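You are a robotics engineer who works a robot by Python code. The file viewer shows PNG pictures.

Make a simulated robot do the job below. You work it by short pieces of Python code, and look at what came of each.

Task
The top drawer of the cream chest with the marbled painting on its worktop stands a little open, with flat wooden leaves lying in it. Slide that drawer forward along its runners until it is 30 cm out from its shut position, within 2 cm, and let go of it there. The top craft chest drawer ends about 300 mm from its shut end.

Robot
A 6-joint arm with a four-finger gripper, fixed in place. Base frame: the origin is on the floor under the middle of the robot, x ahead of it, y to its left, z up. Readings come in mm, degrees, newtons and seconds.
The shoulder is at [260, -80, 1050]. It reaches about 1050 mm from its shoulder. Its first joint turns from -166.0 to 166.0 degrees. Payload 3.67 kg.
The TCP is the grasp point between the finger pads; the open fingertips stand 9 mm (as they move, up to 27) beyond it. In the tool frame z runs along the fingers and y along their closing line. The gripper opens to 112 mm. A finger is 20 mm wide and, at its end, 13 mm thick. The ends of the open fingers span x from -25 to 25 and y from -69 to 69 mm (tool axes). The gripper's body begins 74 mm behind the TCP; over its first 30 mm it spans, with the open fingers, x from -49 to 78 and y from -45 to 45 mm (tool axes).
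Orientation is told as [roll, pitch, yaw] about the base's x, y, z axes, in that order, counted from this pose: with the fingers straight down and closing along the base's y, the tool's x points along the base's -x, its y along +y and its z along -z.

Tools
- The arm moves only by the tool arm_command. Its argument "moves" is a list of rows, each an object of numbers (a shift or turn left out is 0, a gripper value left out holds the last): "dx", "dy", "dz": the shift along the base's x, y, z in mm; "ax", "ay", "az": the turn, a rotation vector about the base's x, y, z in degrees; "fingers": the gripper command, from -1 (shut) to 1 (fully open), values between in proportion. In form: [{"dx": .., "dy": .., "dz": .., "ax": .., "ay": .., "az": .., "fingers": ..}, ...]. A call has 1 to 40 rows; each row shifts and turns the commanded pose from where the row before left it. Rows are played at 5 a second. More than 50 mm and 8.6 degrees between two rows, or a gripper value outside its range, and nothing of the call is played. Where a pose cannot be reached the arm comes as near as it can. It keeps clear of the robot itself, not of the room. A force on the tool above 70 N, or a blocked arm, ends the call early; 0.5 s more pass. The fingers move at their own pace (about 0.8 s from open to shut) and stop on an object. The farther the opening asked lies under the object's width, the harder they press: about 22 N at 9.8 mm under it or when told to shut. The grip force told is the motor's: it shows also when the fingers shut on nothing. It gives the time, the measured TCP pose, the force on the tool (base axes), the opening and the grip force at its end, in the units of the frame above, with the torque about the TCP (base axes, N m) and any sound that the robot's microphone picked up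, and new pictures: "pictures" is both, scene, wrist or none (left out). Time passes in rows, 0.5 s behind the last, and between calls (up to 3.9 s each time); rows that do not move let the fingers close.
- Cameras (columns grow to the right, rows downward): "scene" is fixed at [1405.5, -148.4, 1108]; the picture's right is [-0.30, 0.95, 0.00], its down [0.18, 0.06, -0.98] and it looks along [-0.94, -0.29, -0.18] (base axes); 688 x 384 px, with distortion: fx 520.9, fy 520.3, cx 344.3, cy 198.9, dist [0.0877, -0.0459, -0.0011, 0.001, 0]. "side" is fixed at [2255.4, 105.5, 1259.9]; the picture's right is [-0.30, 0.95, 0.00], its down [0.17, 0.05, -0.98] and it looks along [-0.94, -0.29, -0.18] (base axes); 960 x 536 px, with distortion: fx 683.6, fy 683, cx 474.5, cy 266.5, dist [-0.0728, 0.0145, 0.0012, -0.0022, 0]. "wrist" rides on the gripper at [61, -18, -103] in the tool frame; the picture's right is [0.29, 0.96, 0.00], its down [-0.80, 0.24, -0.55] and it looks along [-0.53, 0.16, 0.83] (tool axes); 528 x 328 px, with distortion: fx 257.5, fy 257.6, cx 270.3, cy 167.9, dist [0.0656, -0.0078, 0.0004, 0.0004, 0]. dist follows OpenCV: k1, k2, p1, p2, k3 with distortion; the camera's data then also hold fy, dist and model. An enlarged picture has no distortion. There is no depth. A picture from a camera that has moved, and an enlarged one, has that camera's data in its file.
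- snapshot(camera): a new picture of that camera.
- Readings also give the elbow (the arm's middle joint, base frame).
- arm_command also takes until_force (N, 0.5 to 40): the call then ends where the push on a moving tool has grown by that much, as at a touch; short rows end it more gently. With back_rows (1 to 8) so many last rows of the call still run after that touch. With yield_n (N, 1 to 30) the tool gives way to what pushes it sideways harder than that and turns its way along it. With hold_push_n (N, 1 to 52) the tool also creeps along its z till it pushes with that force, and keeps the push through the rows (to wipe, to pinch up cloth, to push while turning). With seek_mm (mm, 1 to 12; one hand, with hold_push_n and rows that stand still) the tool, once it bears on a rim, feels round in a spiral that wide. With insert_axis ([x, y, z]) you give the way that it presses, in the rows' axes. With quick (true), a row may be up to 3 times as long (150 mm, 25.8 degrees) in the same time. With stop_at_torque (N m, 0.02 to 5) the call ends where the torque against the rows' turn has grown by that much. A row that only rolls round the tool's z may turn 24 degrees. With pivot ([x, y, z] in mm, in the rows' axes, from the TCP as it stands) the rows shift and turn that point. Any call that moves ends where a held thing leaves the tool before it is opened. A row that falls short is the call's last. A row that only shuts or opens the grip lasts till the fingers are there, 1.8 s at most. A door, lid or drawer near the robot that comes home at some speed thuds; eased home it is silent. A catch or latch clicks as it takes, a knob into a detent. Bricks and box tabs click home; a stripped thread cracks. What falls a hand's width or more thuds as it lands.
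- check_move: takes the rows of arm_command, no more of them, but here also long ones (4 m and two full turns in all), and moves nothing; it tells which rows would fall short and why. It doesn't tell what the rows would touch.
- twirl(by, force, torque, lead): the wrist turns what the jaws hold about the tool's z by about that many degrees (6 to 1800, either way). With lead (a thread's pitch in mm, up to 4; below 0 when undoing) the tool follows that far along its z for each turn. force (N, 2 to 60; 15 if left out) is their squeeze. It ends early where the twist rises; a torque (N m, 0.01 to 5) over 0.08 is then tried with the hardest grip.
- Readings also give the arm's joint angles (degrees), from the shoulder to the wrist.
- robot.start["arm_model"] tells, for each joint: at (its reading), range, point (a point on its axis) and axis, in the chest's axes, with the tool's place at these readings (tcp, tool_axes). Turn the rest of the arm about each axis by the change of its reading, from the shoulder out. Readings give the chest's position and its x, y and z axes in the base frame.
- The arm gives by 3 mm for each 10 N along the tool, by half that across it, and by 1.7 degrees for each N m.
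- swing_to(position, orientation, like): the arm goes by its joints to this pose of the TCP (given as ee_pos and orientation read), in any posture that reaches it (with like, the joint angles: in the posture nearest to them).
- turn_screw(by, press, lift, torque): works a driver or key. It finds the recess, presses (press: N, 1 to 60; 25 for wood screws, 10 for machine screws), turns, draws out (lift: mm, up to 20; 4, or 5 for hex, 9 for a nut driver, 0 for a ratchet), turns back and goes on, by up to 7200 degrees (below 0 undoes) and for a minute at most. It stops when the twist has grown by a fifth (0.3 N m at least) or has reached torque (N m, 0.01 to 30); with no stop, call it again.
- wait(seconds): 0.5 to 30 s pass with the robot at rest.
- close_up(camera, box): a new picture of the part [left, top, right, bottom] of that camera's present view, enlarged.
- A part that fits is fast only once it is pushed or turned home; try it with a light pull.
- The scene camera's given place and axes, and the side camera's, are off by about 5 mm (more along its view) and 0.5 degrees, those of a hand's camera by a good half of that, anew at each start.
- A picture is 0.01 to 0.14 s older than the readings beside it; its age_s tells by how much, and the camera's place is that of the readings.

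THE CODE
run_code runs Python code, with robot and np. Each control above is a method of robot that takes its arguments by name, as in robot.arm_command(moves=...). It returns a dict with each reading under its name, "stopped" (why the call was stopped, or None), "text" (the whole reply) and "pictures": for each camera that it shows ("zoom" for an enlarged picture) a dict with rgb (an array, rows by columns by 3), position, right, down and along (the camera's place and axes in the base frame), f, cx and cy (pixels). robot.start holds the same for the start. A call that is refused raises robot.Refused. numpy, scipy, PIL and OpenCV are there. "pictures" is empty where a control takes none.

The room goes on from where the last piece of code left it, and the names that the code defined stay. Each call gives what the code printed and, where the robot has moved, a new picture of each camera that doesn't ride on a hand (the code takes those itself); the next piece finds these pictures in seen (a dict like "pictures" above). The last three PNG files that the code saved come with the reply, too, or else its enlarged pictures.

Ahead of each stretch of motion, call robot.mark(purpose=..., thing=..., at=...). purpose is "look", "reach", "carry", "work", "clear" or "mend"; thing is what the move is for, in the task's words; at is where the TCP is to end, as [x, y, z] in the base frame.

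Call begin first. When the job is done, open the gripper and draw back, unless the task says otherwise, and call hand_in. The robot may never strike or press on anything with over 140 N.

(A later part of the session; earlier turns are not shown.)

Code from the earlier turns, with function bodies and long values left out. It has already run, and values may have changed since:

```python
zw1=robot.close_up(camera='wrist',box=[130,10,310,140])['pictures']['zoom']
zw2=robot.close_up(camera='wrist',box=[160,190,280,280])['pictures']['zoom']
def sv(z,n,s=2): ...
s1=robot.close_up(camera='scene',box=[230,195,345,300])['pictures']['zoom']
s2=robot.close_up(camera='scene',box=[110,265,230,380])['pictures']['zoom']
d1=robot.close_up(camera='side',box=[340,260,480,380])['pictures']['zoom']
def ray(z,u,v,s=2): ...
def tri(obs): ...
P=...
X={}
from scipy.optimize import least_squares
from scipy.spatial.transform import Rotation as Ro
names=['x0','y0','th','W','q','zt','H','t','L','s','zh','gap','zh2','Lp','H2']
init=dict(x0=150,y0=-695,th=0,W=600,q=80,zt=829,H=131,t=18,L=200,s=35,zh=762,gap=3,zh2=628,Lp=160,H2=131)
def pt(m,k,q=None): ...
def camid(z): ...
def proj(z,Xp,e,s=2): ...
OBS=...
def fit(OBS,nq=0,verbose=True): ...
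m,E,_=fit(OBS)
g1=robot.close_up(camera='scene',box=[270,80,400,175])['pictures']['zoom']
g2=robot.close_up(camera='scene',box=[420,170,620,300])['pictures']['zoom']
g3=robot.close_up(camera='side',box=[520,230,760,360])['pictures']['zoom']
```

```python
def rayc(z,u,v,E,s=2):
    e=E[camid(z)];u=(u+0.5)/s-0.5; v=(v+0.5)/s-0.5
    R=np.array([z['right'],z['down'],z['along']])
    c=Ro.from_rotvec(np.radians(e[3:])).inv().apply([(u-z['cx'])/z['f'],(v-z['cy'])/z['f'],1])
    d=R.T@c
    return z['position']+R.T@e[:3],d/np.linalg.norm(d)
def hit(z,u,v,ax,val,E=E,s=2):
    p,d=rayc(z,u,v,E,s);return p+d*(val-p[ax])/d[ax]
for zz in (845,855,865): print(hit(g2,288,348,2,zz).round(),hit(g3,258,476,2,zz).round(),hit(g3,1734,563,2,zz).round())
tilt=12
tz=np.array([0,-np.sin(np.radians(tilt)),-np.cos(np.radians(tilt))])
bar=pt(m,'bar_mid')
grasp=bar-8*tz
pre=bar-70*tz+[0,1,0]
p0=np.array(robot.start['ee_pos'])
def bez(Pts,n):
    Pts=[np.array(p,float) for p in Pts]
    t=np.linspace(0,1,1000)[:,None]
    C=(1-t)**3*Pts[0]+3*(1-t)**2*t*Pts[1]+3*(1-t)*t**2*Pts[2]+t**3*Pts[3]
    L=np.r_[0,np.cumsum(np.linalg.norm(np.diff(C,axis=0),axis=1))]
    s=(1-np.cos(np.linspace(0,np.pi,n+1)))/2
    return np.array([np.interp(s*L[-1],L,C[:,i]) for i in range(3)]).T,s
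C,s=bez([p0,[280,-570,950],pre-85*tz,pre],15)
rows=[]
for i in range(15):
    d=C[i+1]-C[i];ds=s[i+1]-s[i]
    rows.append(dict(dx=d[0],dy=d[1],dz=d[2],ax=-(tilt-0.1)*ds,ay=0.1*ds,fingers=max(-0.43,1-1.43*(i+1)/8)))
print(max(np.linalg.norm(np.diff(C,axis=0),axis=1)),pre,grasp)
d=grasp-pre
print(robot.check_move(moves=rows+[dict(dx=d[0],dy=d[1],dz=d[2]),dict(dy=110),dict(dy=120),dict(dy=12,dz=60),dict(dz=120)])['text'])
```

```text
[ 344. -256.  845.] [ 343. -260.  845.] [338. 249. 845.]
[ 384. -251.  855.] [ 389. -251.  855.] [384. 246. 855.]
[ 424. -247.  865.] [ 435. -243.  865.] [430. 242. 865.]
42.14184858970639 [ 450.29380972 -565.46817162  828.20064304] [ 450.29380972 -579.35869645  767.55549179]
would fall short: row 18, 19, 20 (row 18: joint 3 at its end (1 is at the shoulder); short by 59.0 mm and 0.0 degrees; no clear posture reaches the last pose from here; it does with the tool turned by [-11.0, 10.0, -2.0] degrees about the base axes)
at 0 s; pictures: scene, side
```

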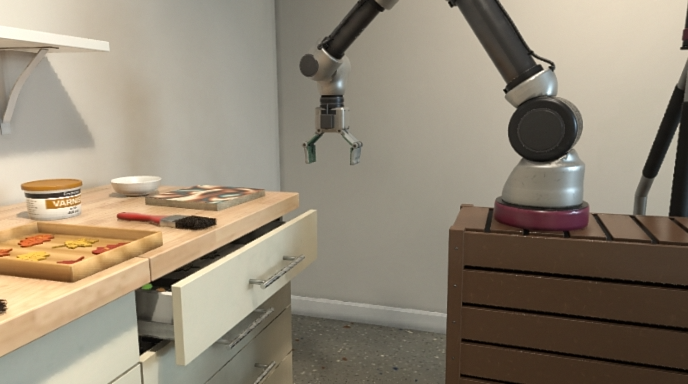

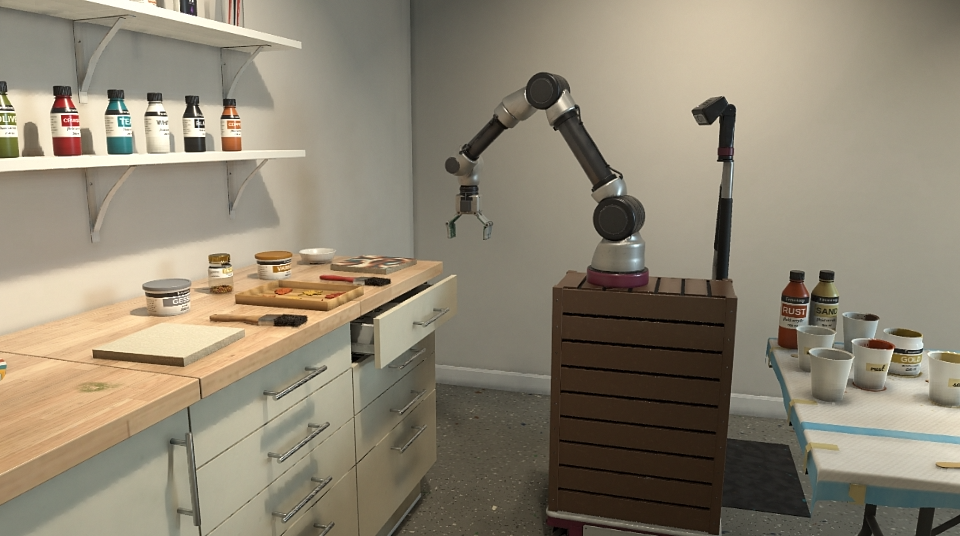

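```python
am=robot.start['arm_model'];CP=np.array(robot.start['chest position']);CA=np.array(robot.start['chest axes'])
def fk(q):
    R=np.eye(3);t=np.zeros(3);pts=[]
    for i in range(7):
        a=np.array(am['axis'][i]);p=np.array(am['point'][i])
        pts.append(CP+CA.T@(R@p+t))
        if np.linalg.norm(a)<.5: continue
        Ri=Ro.from_rotvec(a/np.linalg.norm(a)*np.radians(q[i]-am['at'][i])).as_matrix()
        t=R@(p-Ri@p)+t;R=R@Ri
    return CP+CA.T@(R@np.array(am['tcp'])+t),CA.T@R@np.array(am['tool_axes']).T,np.array(pts)
R0=np.diag([-1.,1,-1])
def ik(p,R,q0=None):
    q0=np.array(am['at'] if q0 is None else q0)
    def r(q):
        a,B,_=fk(q);return np.r_[a-p,300*Ro.from_matrix(B@R.T).as_rotvec(),q[2]]
    return least_squares(r,q0).x
print(fk(am['at'])[0])
def Rg(t,l): return Ro.from_euler('x',-t,degrees=True)*Ro.from_euler('y',l,degrees=True)
for t in (8,12):
  for l in (0,15,20,25,30):
    for dx in (0,25):
        R=Rg(t,l).as_matrix()@R0
        g=bar+[dx,0,0]-6*R[:,2]
        qa=ik(g,R);qb=ik(g+[0,230,0],R,qa);qc=ik(g+[0,230,0]-90*R[:,2],R,qb)
        print(t,l,dx,qa.round(),qb.round(),qc.round())
```

```text
[  89.7662 -590.0986  953.3776]
8 0 0 [ 60.  43.   0. 118. -18.  13. -43.] [  56.   35.   -0.  137.  110.   -5. -166.] [  62.   17.   -0.  146.  160.  -11. -223.]
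8 0 25 [ 58.  43.  -0. 116. -17.  15. -42.] [  54.   35.    0.  136.  122.   -5. -176.] [  58.   18.   -0.  143.  160.  -12. -219.]
8 15 0 [ 56.  45.  -0. 116. -40.  27. -17.] [ 43.  35.  -0. 151. -87.  16.  46.] [ 30.  22.   0. 146. -35.  26.   4.]
8 15 25 [ 54.  46.   0. 113. -37.  29. -18.] [ 38.  35.  -0. 147. -73.  16.  37.] [ 28.  23.  -0. 142. -31.  28.   2.]
8 20 0 [ 54.  47.  -0. 114. -42.  32. -15.] [ 37.  36.   0. 147. -66.  20.  31.] [ 28.  25.  -0. 142. -31.  32.   3.]
8 20 25 [ 52.  48.  -0. 111. -39.  34. -16.] [ 33.  37.  -0. 143. -55.  21.  24.] [ 26.  26.  -0. 138. -29.  34.   2.]
8 25 0 [ 53.  48.  -0. 112. -43.  38. -13.] [ 33.  38.   0. 144. -53.  25.  22.] [ 26.  28.  -0. 138. -29.  38.   3.]
8 25 25 [ 51.  49.   0. 109. -40.  40. -14.] [ 30.  39.  -0. 140. -45.  27.  17.] [ 24.  30.  -0. 134. -27.  40.   2.]
8 30 0 [ 51.  50.  -0. 109. -43.  43. -12.] [ 31.  41.  -0. 140. -45.  31.  17.] [ 25.  31.   0. 134. -28.  43.   2.]
8 30 25 [ 49.  51.   0. 106. -40.  45. -13.] [ 28.  42.  -0. 136. -39.  33.  13.] [ 23.  33.  -0. 130. -25.  46.   1.]
12 0 0 [ 66.  41.   0. 128. -84.   5.  17.] [  46.   35.   -0.  139. -285.   -9.  239.] [  58.   17.    0.  145. -220.  -10.  161.]
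12 0 25 [ 61.  42.  -0. 125. -63.   7.   1.] [  58.   34.    0.  151. -157.   17.  100.] [  48.   15.    0.  159. -109.    9.   61.]
12 15 0 [ 56.  44.   0. 120. -55.  23.  -2.] [  44.   35.    0.  152. -101.   19.   60.] [ 29.  21.   0. 149. -47.  24.  18.]
12 15 25 [ 54.  45.  -0. 118. -50.  25.  -5.] [ 39.  35.   0. 149. -90.  19.  53.] [ 26.  23.   0. 146. -41.  26.  15.]
12 20 0 [ 54.  46.   0. 118. -53.  29.  -3.] [ 37.  36.  -0. 149. -80.  22.  46.] [ 26.  24.   0. 145. -40.  30.  14.]
12 20 25 [ 52.  47.  -0. 115. -49.  31.  -5.] [ 33.  37.  -0. 146. -69.  22.  39.] [ 24.  26.  -0. 141. -36.  33.  12.]
12 25 0 [ 53.  47.   0. 115. -51.  35.  -3.] [ 33.  38.  -0. 146. -64.  25.  35.] [ 24.  28.  -0. 141. -35.  36.  12.]
12 25 25 [ 50.  49.  -0. 112. -47.  37.  -5.] [ 30.  39.   0. 142. -55.  27.  29.] [ 22.  29.  -0. 137. -32.  39.  10.]
12 30 0 [ 51.  49.   0. 113. -50.  41.  -3.] [ 30.  41.   0. 142. -53.  30.  27.] [ 23.  31.  -0. 136. -32.  42.  10.]
12 30 25 [ 49.  51.   0. 109. -46.  43.  -5.] [ 27.  41.   0. 138. -47.  32.  22.] [ 21.  33.  -0. 132. -30.  45.   9.]
at 0 s; pictures: none, as the robot has not moved
```

```python
RG=Rg(12,25);Rt=RG.as_matrix()@R0;tz=Rt[:,2]
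gp=bar+[28,0,0]
grasp=gp-8*tz
pre=gp-80*tz+[0,1,0]
Rs=Ro.from_euler('xyz',robot.start['orientation'],degrees=True)
rv=np.degrees((RG*Rs.inv()).as_rotvec())
N=17
C,s=bez([p0,[300,-570,950],pre-80*tz,pre],N)
rows=[]
for i in range(N):
    d=C[i+1]-C[i];a=rv*(s[i+1]-s[i])
    rows.append(dict(dx=d[0],dy=d[1],dz=d[2],ax=a[0],ay=a[1],az=a[2],fingers=max(-0.45,1-1.45*(i+1)/9)))
print(C.round(),max(np.linalg.norm(np.diff(C,axis=0),axis=1)),pre,grasp,rv)
d=grasp-pre
def row(d,**k): return dict(dx=float(d[0]),dy=float(d[1]),dz=float(d[2]),**k)
for pull in (220,235,250):
    print(pull,robot.check_move(moves=rows+[row(d),dict(dy=110),dict(dy=pull-110),row(-60*tz),row(-100*tz)])['text'])
```

```text
[[  96. -592.  953.]
 [ 100. -592.  953.]
 [ 112. -590.  953.]
 [ 131. -588.  952.]
 [ 156. -586.  951.]
 [ 188. -583.  949.]
 [ 224. -579.  946.]
 [ 264. -575.  941.]
 [ 305. -572.  935.]
 [ 347. -568.  928.]
 [ 388. -565.  919.]
 [ 427. -562.  908.]
 [ 461. -561.  895.]
 [ 489. -560.  880.]
 [ 508. -560.  863.]
 [ 515. -562.  846.]
 [ 514. -564.  834.]
 [ 512. -565.  831.]] 42.92463024644139 [ 512.10327065 -564.94743123  830.65053398] [ 481.67475581 -579.51453411  766.82233328] [-11.70876613  25.00455754  -2.64997554]
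220 every row is in reach
235 every row is in reach
250 every row is in reach
at 0 s; pictures: scene, side
```

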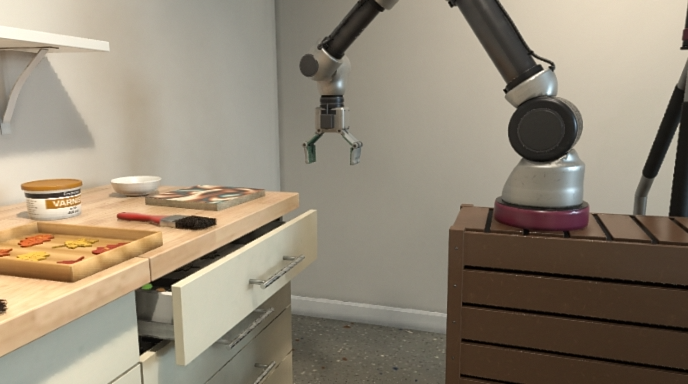

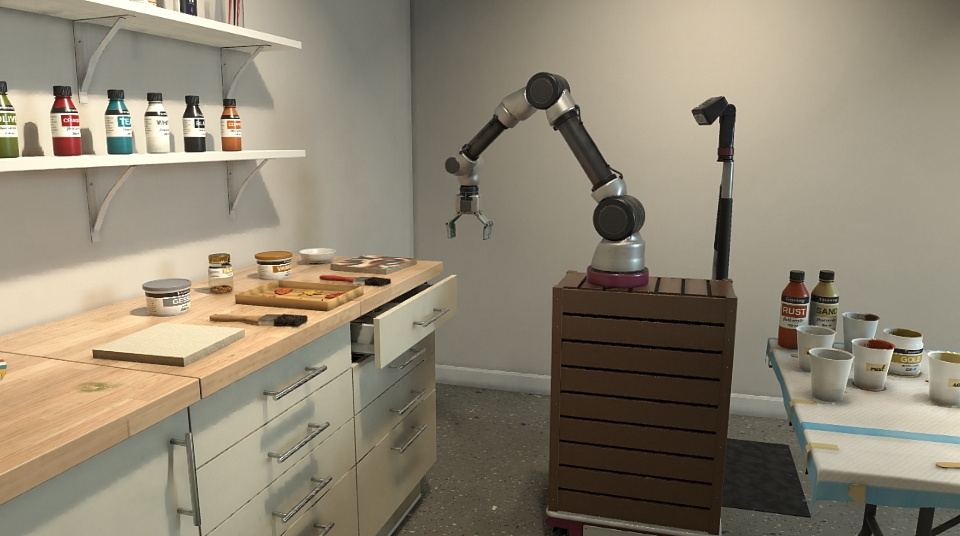

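```python
robot.mark(purpose='reach',thing='handle of the top drawer of the cream chest',at=[float(v) for v in grasp])
r=robot.arm_command(moves=rows,pictures='wrist')
print(r['text'])
w1=r['pictures']['wrist']
wz=robot.close_up(camera='wrist',box=[110,10,430,210])['pictures']['zoom']
s3=robot.close_up(camera='scene',box=[200,200,350,300])['pictures']['zoom']
sv(w1,'a.png');sv(wz,'b.png');sv(s3,'c.png')
for k in ('bar_far','bar_mid','bar_near','post_far','post_near'): print(k,proj(wz,pt(m,k),E[2]).round())
```

```text
clock: 4.4
ee_pos: [512.3, -563.5, 831.8]
orientation: [-13.0, 24.4, -5.7]
ft_force: [-0.4, 0.3, 0.0]
moment: [0.01, 0.01, 0.01]
gripper_width: 30.7
grip_force: 0.0
joint angles: [46.3, 41.3, 0.0, 111.7, -38.5, 43.7, -11.4]
elbow: [477.4, -304.4, 1342.6]
joints allow a turn about the tool's z of: [180.0, -160.0]
chest position: [268.0, -2.4, 1049.4]
chest axes: [[1.0, 0.0, -0.0076], [0.0, 1.0, 0.0016], [0.0076, -0.0016, 1.0]]
bar_far [ 693. -349.]
bar_mid [559. 159.]
bar_near [442. 600.]
post_far [ 482. -289.]
post_near [301. 474.]
at 4 s; pictures: scene, side, a.png, b.png, c.png
```

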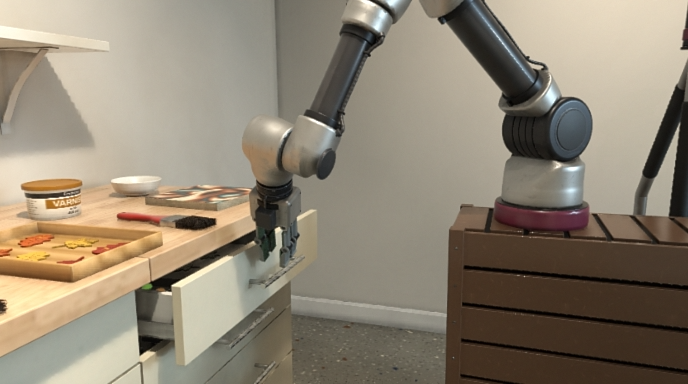

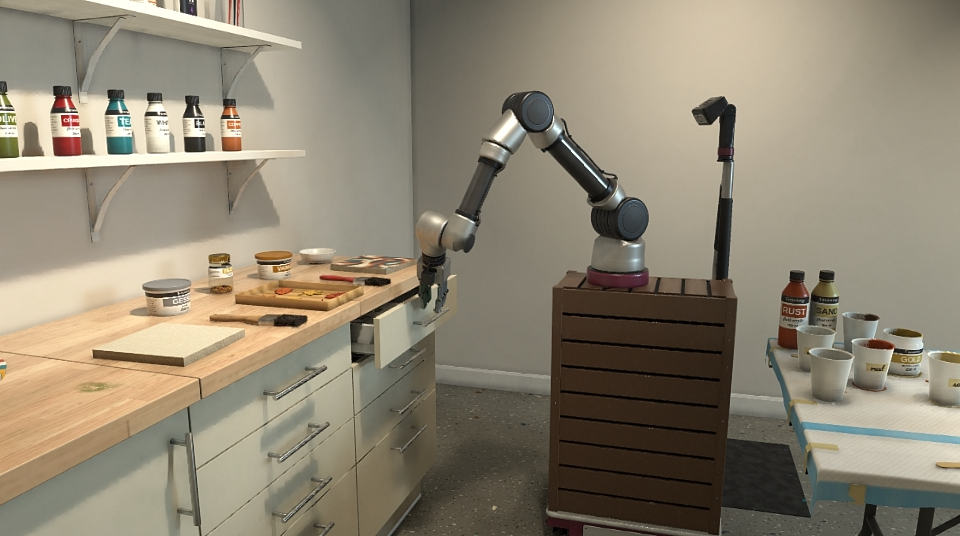

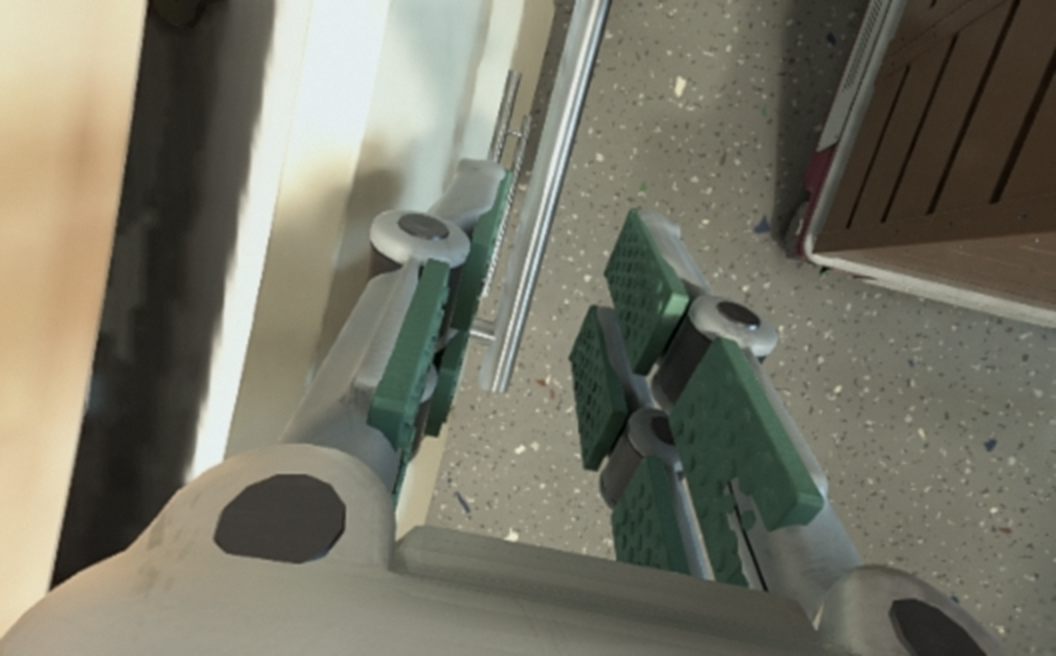

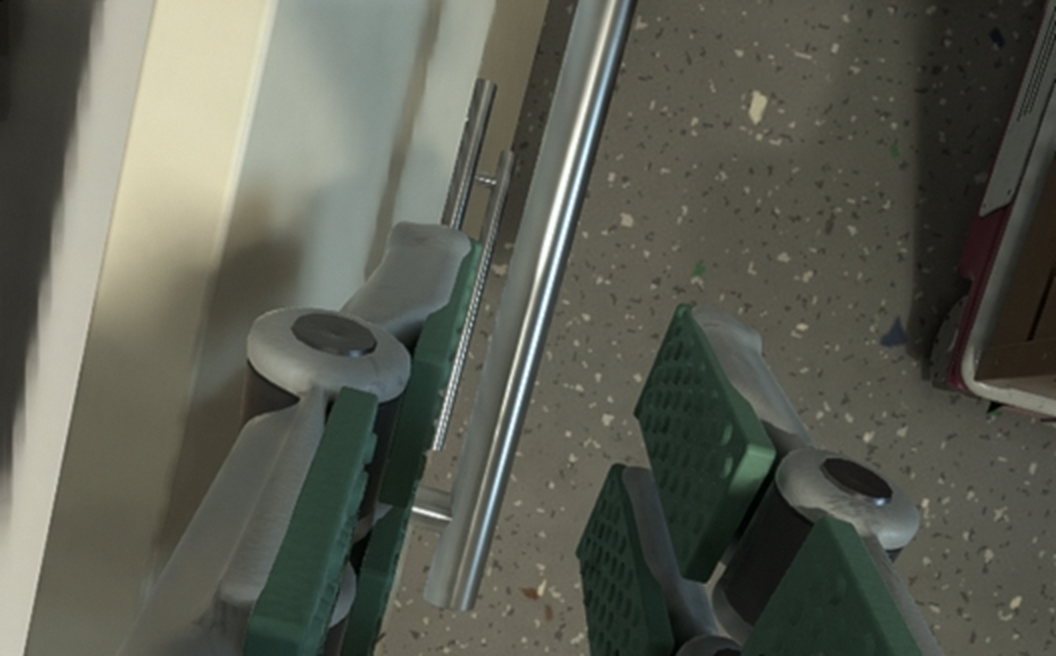

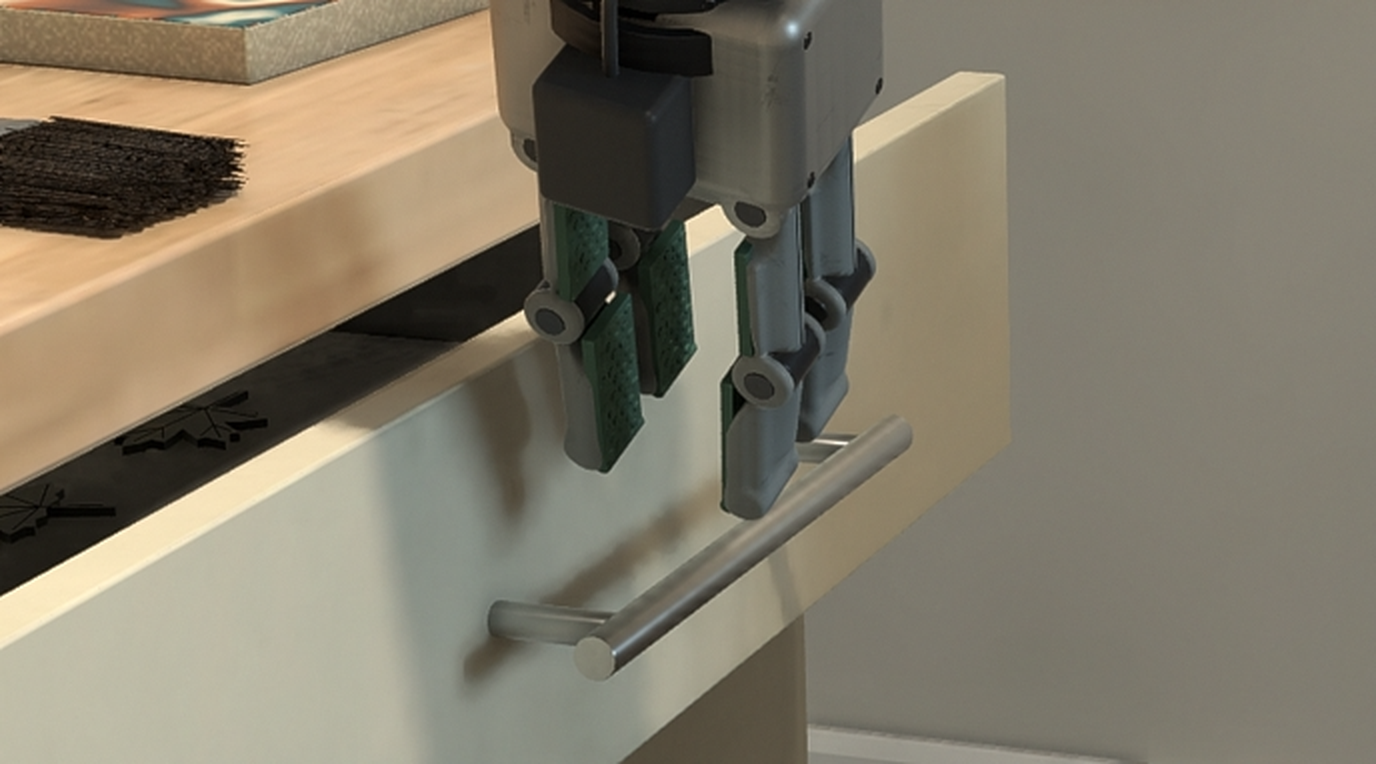

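```python
OBS+=[('bar_near',(wz,450,602),None)]
m,E,_=fit(OBS,verbose=False)
bar=pt(m,'bar_mid');print(bar,m['q'],m['th'])
grasp=bar+[28,0.5,0]-8*tz
d=grasp-np.array(r['ee_pos']);print(d)
assert np.linalg.norm(d-72*tz)<6
def ease(n): return np.diff((1-np.cos(np.linspace(0,np.pi,n+1)))/2)
robot.mark(purpose='reach',thing='handle of the top drawer of the cream chest',at=[float(v) for v in grasp])
r=robot.arm_command(moves=[row(d*e) for e in ease(7)],pictures='wrist')
print(r['text'])
s4=robot.close_up(camera='scene',box=[220,215,340,305])['pictures']['zoom']
sv(r['pictures']['wrist'],'a.png');sv(s4,'b.png')
```

```text
[ 450.86329024 -580.8172949   758.9490234 ] 80.13413329064625 0.053538167326307486
[-30.05576367 -15.30983902 -65.7589543 ]
clock: 6.2
ee_pos: [480.1, -580.6, 765.8]
orientation: [-13.0, 24.6, -5.7]
ft_force: [0.1, -0.4, 0.7]
moment: [-0.01, -0.03, 0.02]
gripper_width: 30.7
grip_force: 0.1
joint angles: [50.6, 47.9, 0.0, 113.0, -47.3, 36.8, -4.9]
elbow: [477.1, -343.1, 1302.7]
joints allow a turn about the tool's z of: [170.0, -160.0]
chest position: [268.0, -2.6, 1049.4]
chest axes: [[1.0, 0.0001, -0.0075], [-0.0001, 1.0, 0.0018], [0.0075, -0.0018, 1.0]]
at 6 s; pictures: scene, side, a.png, b.png
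```

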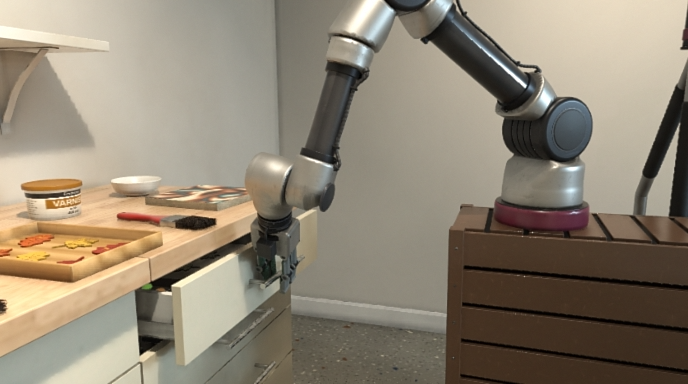

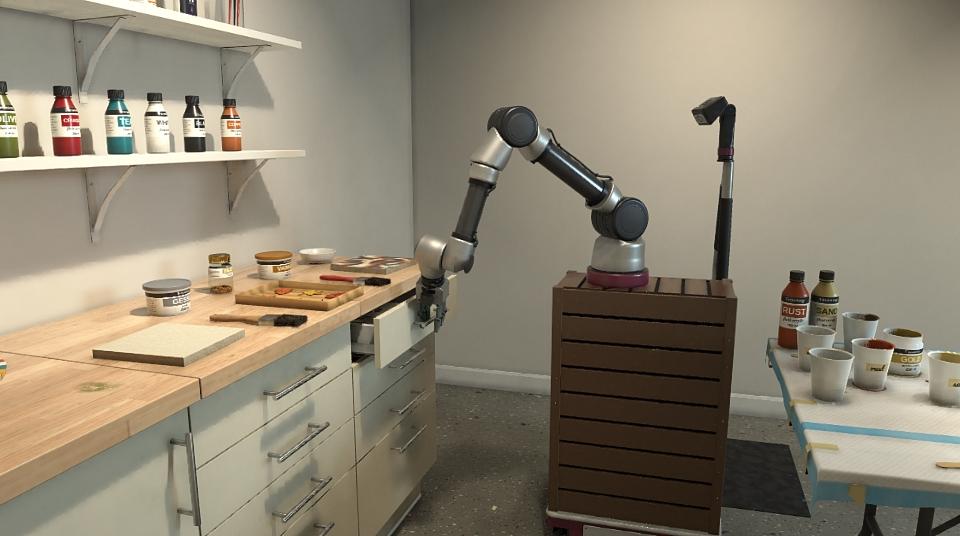

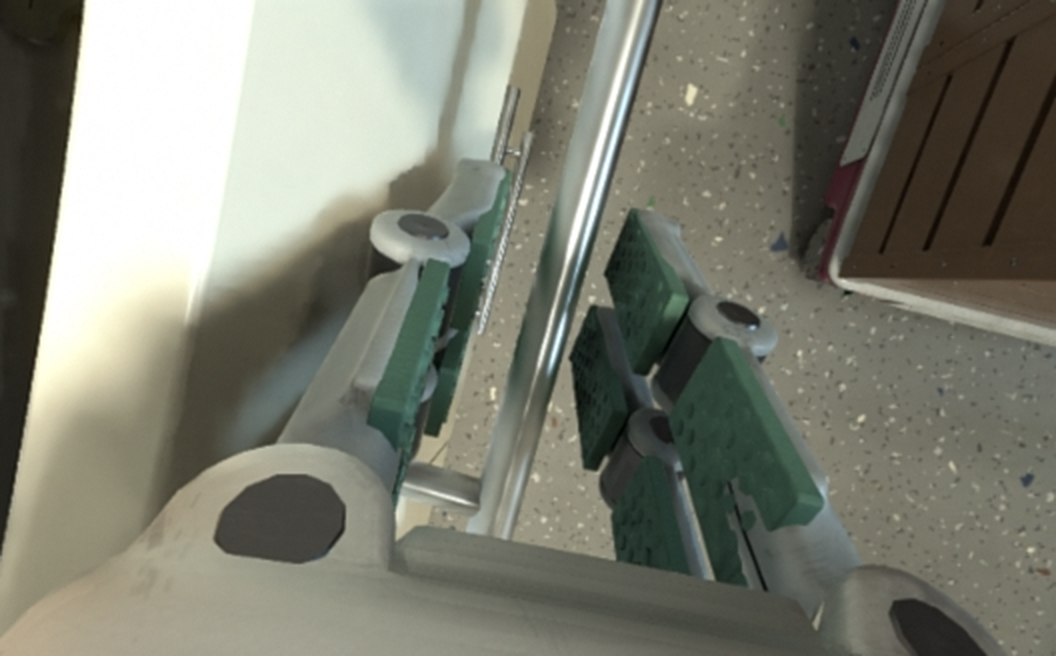

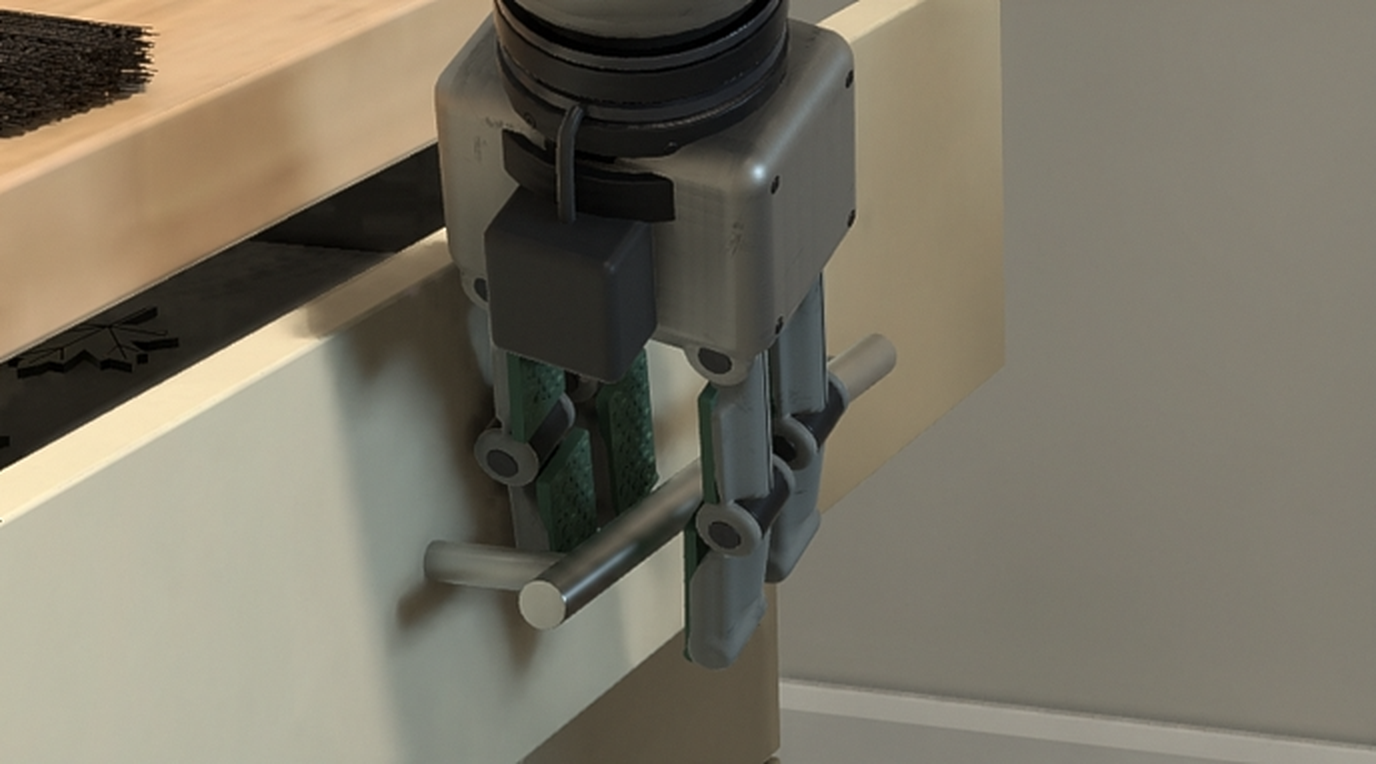

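```python
r=robot.arm_command(moves=[dict(fingers=-1)],pictures='wrist')
print(r['text'])
s4=robot.close_up(camera='scene',box=[220,215,340,305])['pictures']['zoom']
sv(r['pictures']['wrist'],'a.png');sv(s4,'b.png')
```

```text
clock: 7.0
ee_pos: [480.8, -579.3, 764.5]
orientation: [-13.0, 24.5, -5.6]
ft_force: [1.3, 0.3, 0.9]
mean force: [-0.1, 0.84, -0.07]
moment: [0.09, 0.0, -0.04]
gripper_width: 11.4
grip_force: 21.8
joint angles: [50.5, 48.0, 0.0, 112.9, -47.1, 36.9, -5.1]
elbow: [476.6, -345.3, 1305.1]
joints allow a turn about the tool's z of: [170.0, -160.0]
chest position: [268.0, -2.5, 1049.4]
chest axes: [[1.0, 0.0, -0.0076], [0.0, 1.0, 0.0017], [0.0076, -0.0017, 1.0]]
at 7 s; pictures: scene, side, a.png, b.png
```

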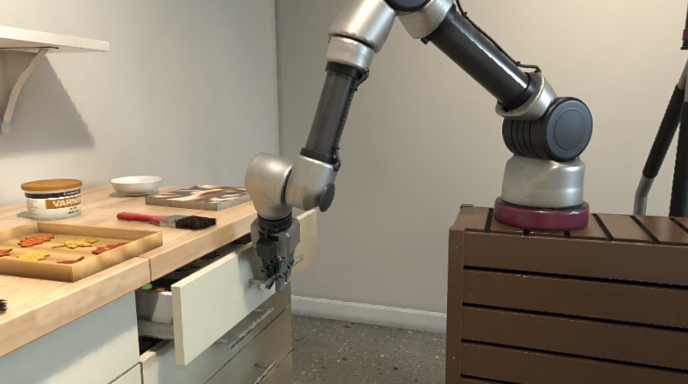

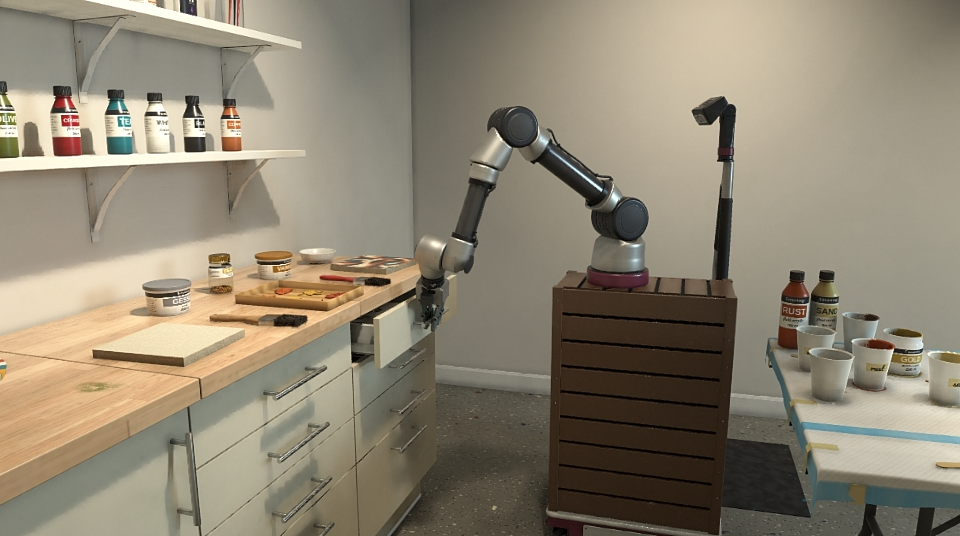

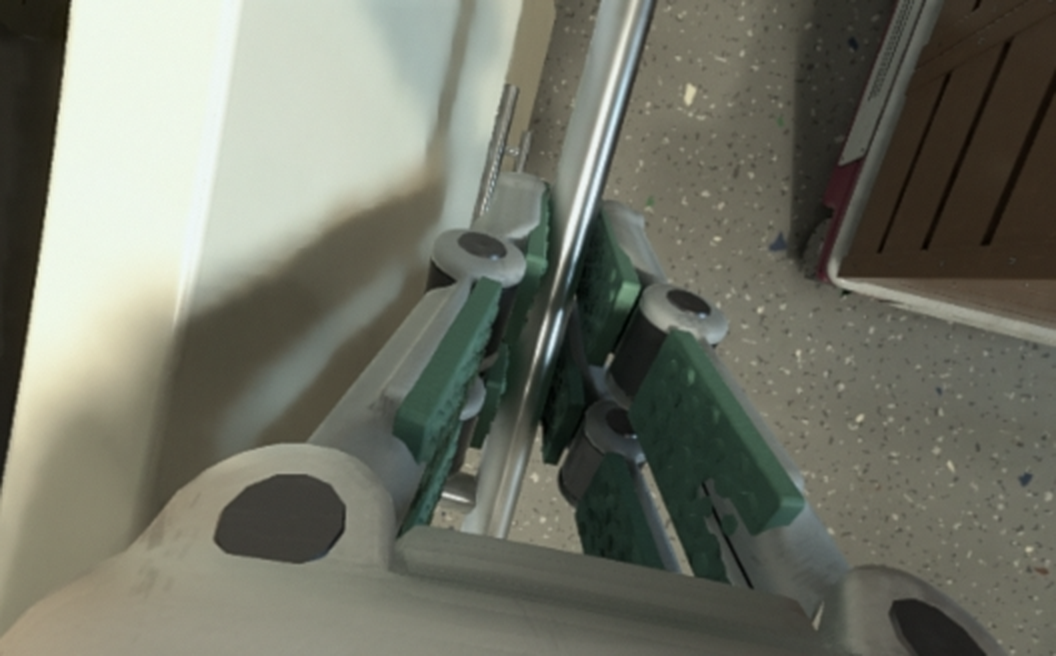

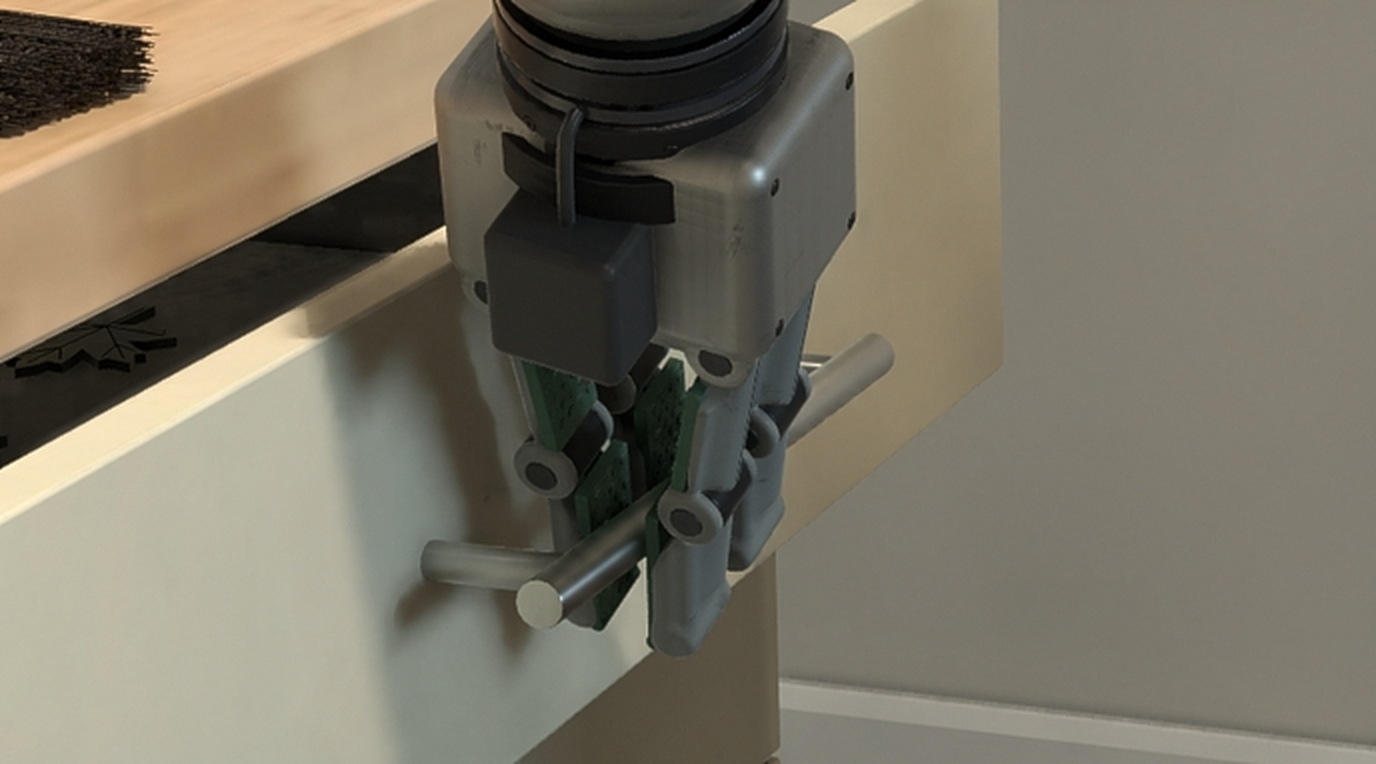

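```python
pg=np.array(r['ee_pos'])
d=np.array([0,221.,0])
robot.mark(purpose='work',thing='top drawer of the cream chest',at=[float(v) for v in pg+d])
r=robot.arm_command(moves=[row(d*e) for e in ease(22)],pictures='wrist')
print(r['text']);print(np.array(r['ee_pos'])-pg)
s5=robot.close_up(camera='scene',box=[110,200,440,384])['pictures']['zoom']
d5=robot.close_up(camera='side',box=[335,265,555,390])['pictures']['zoom']
sv(r['pictures']['wrist'],'a.png');sv(s5,'b.png');sv(d5,'c.png')
for k in ('near_top_front','near_bot_front','far_top_front','far_bot_front','bar_near','d2_near_top_front'):
    print(k,proj(s5,pt(m,k,300),E[0]).round(),proj(d5,pt(m,k,300),E[1]).round())
```

```text
clock: 11.8
ee_pos: [479.8, -358.9, 765.1]
orientation: [-13.0, 24.7, -5.5]
ft_force: [-1.1, -4.8, -0.1]
moment: [-0.07, 0.02, 0.06]
gripper_width: 11.4
grip_force: 21.5
joint angles: [31.1, 38.8, 0.0, 141.9, -56.3, 26.8, 28.0]
elbow: [514.9, -234.7, 1357.8]
joints allow a turn about the tool's z of: [140.0, -200.0]
chest position: [268.0, -2.1, 1049.4]
chest axes: [[1.0, 0.0, -0.0075], [0.0, 1.0, 0.0014], [0.0075, -0.0014, 1.0]]
[ -1.  220.4   0.6]
near_top_front [849. 427.] [1116.  521.]
near_bot_front [855. 778.] [1118.  967.]
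far_top_front [1203.   62.] [1616.  119.]
far_bot_front [1200.  273.] [1612.  457.]
bar_near [1101.  413.] [1434.  574.]
d2_near_top_front [140. 670.] [168. 884.]
at 12 s; pictures: scene, side, a.png, b.png, c.png
```

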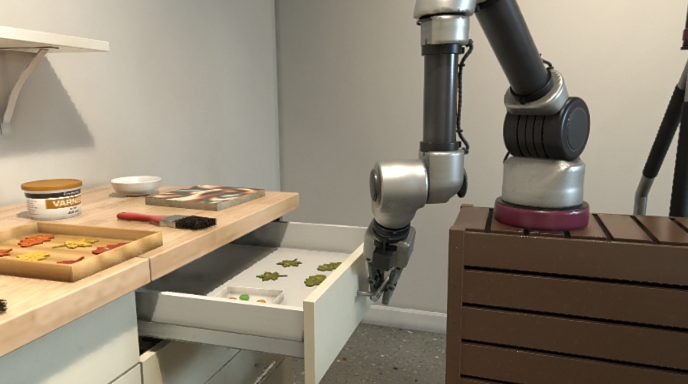

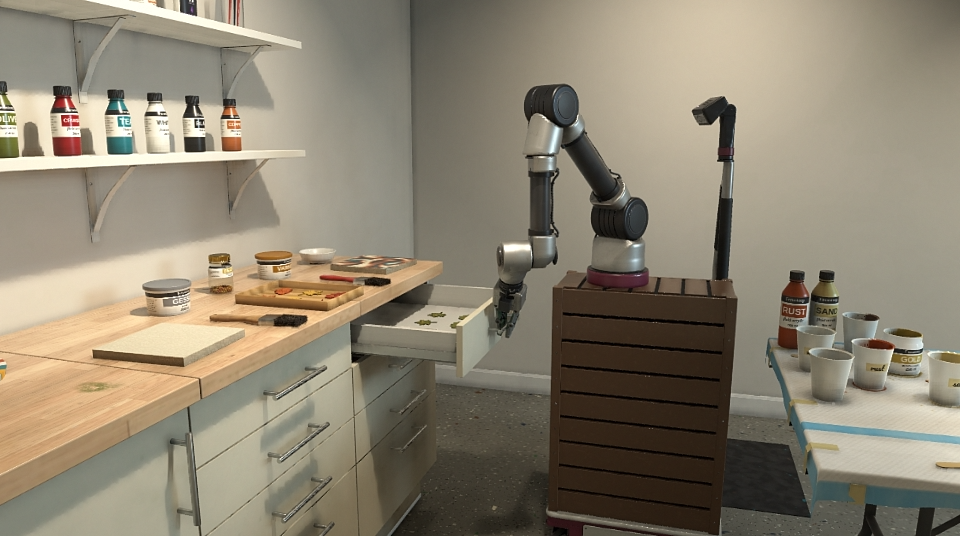

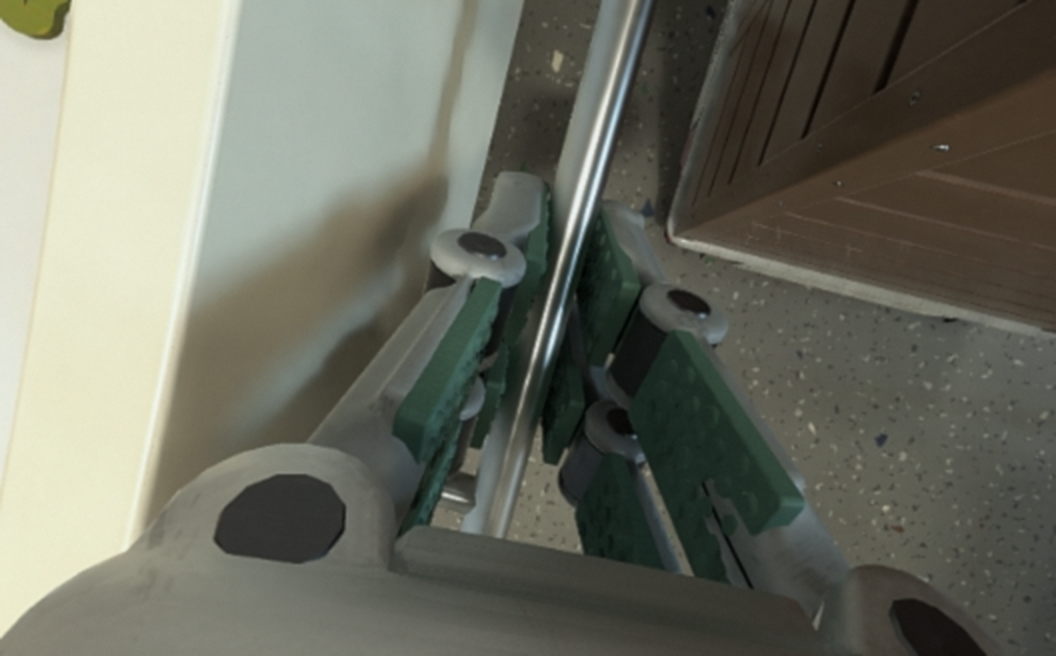

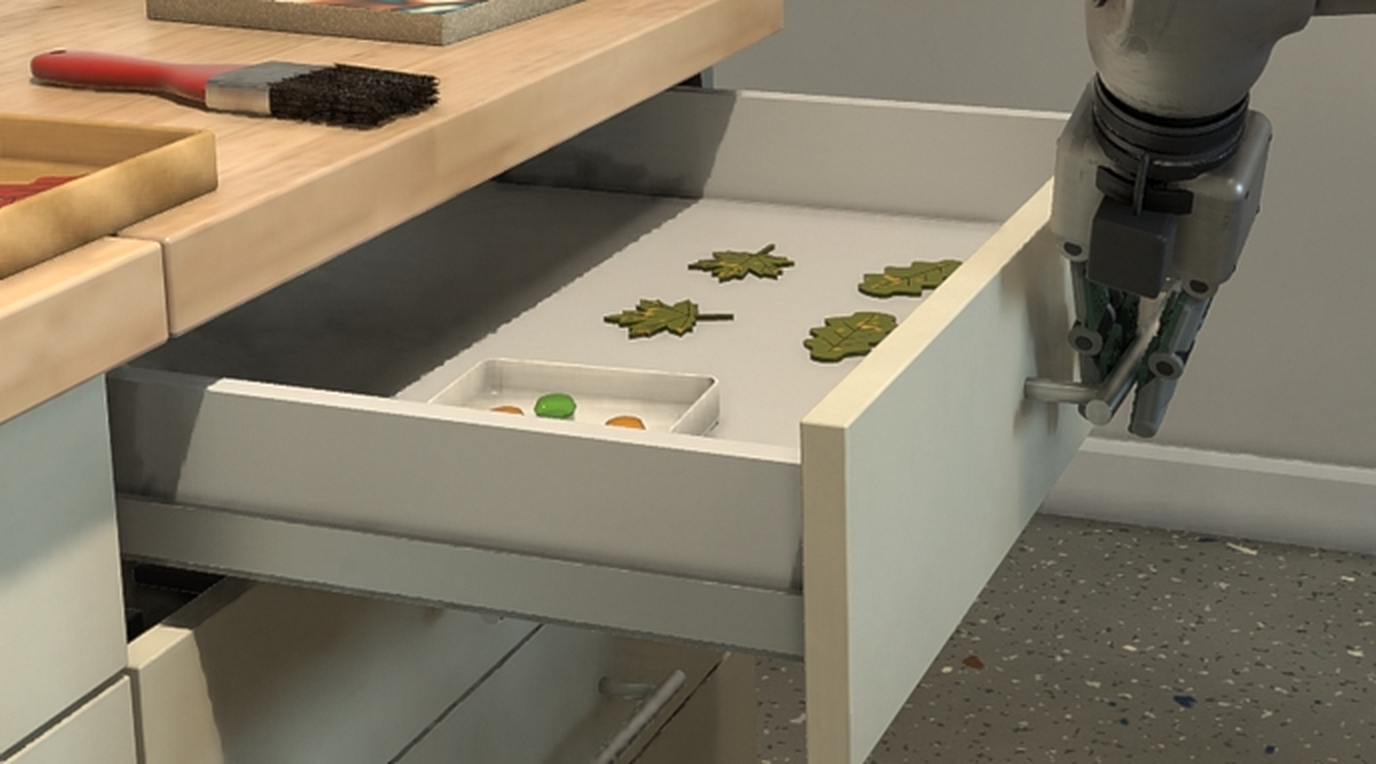

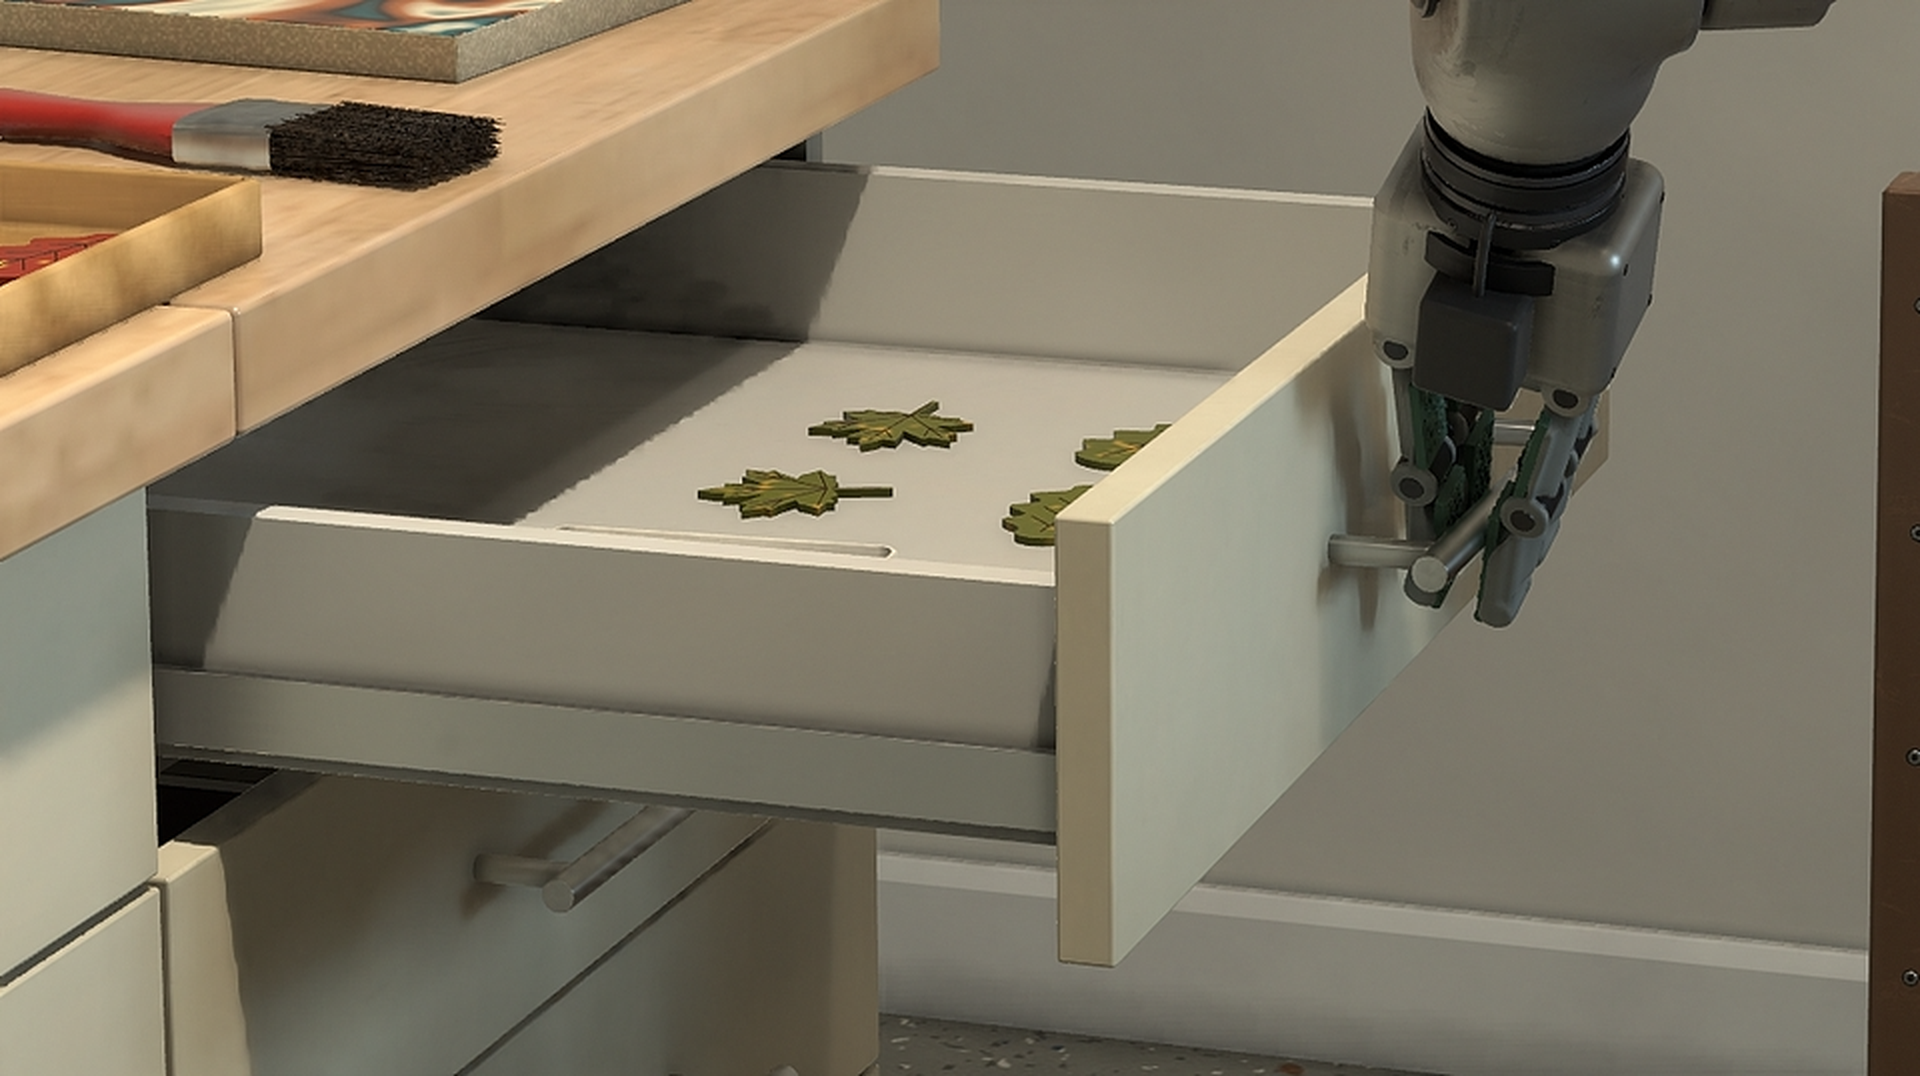

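```python
pc=np.array(r['ee_pos'])
end=pc-200*tz+[5,-15,0]
N=12
C,s=bez([pc,pc-80*tz,pc-140*tz,end],N)
rows=[row(C[i+1]-C[i],fingers=(-0.5 if C[i][2]<875 else 1)) for i in range(N)]
ck=robot.check_move(moves=rows)['text'];print(ck)
assert 'every row is in reach' in ck
robot.mark(purpose='clear',thing='top drawer of the cream chest',at=[float(v) for v in end])
r=robot.arm_command(moves=[dict(fingers=-0.5)]+rows,pictures='wrist')
print(r['text'])
s6=robot.close_up(camera='scene',box=[110,200,440,384])['pictures']['zoom']
d6=robot.close_up(camera='side',box=[335,265,555,390])['pictures']['zoom']
sv(r['pictures']['wrist'],'a.png');sv(s6,'b.png');sv(d6,'c.png')
```

```text
every row is in reach
clock: 15.6
ee_pos: [569.5, -336.4, 941.9]
orientation: [-13.0, 24.8, -5.4]
ft_force: [-0.6, -0.3, -0.4]
moment: [-0.03, 0.0, -0.02]
gripper_width: 111.5
grip_force: 0.0
joint angles: [19.5, 20.8, 0.0, 125.8, -22.4, 56.1, -0.6]
elbow: [438.9, -143.7, 1432.1]
joints allow a turn about the tool's z of: [170.0, -170.0]
chest position: [267.8, -0.5, 1049.2]
chest axes: [[1.0, 0.0, -0.0076], [0.0, 1.0, 0.0009], [0.0076, -0.0009, 1.0]]
at 16 s; pictures: scene, side, a.png, b.png, c.png
```

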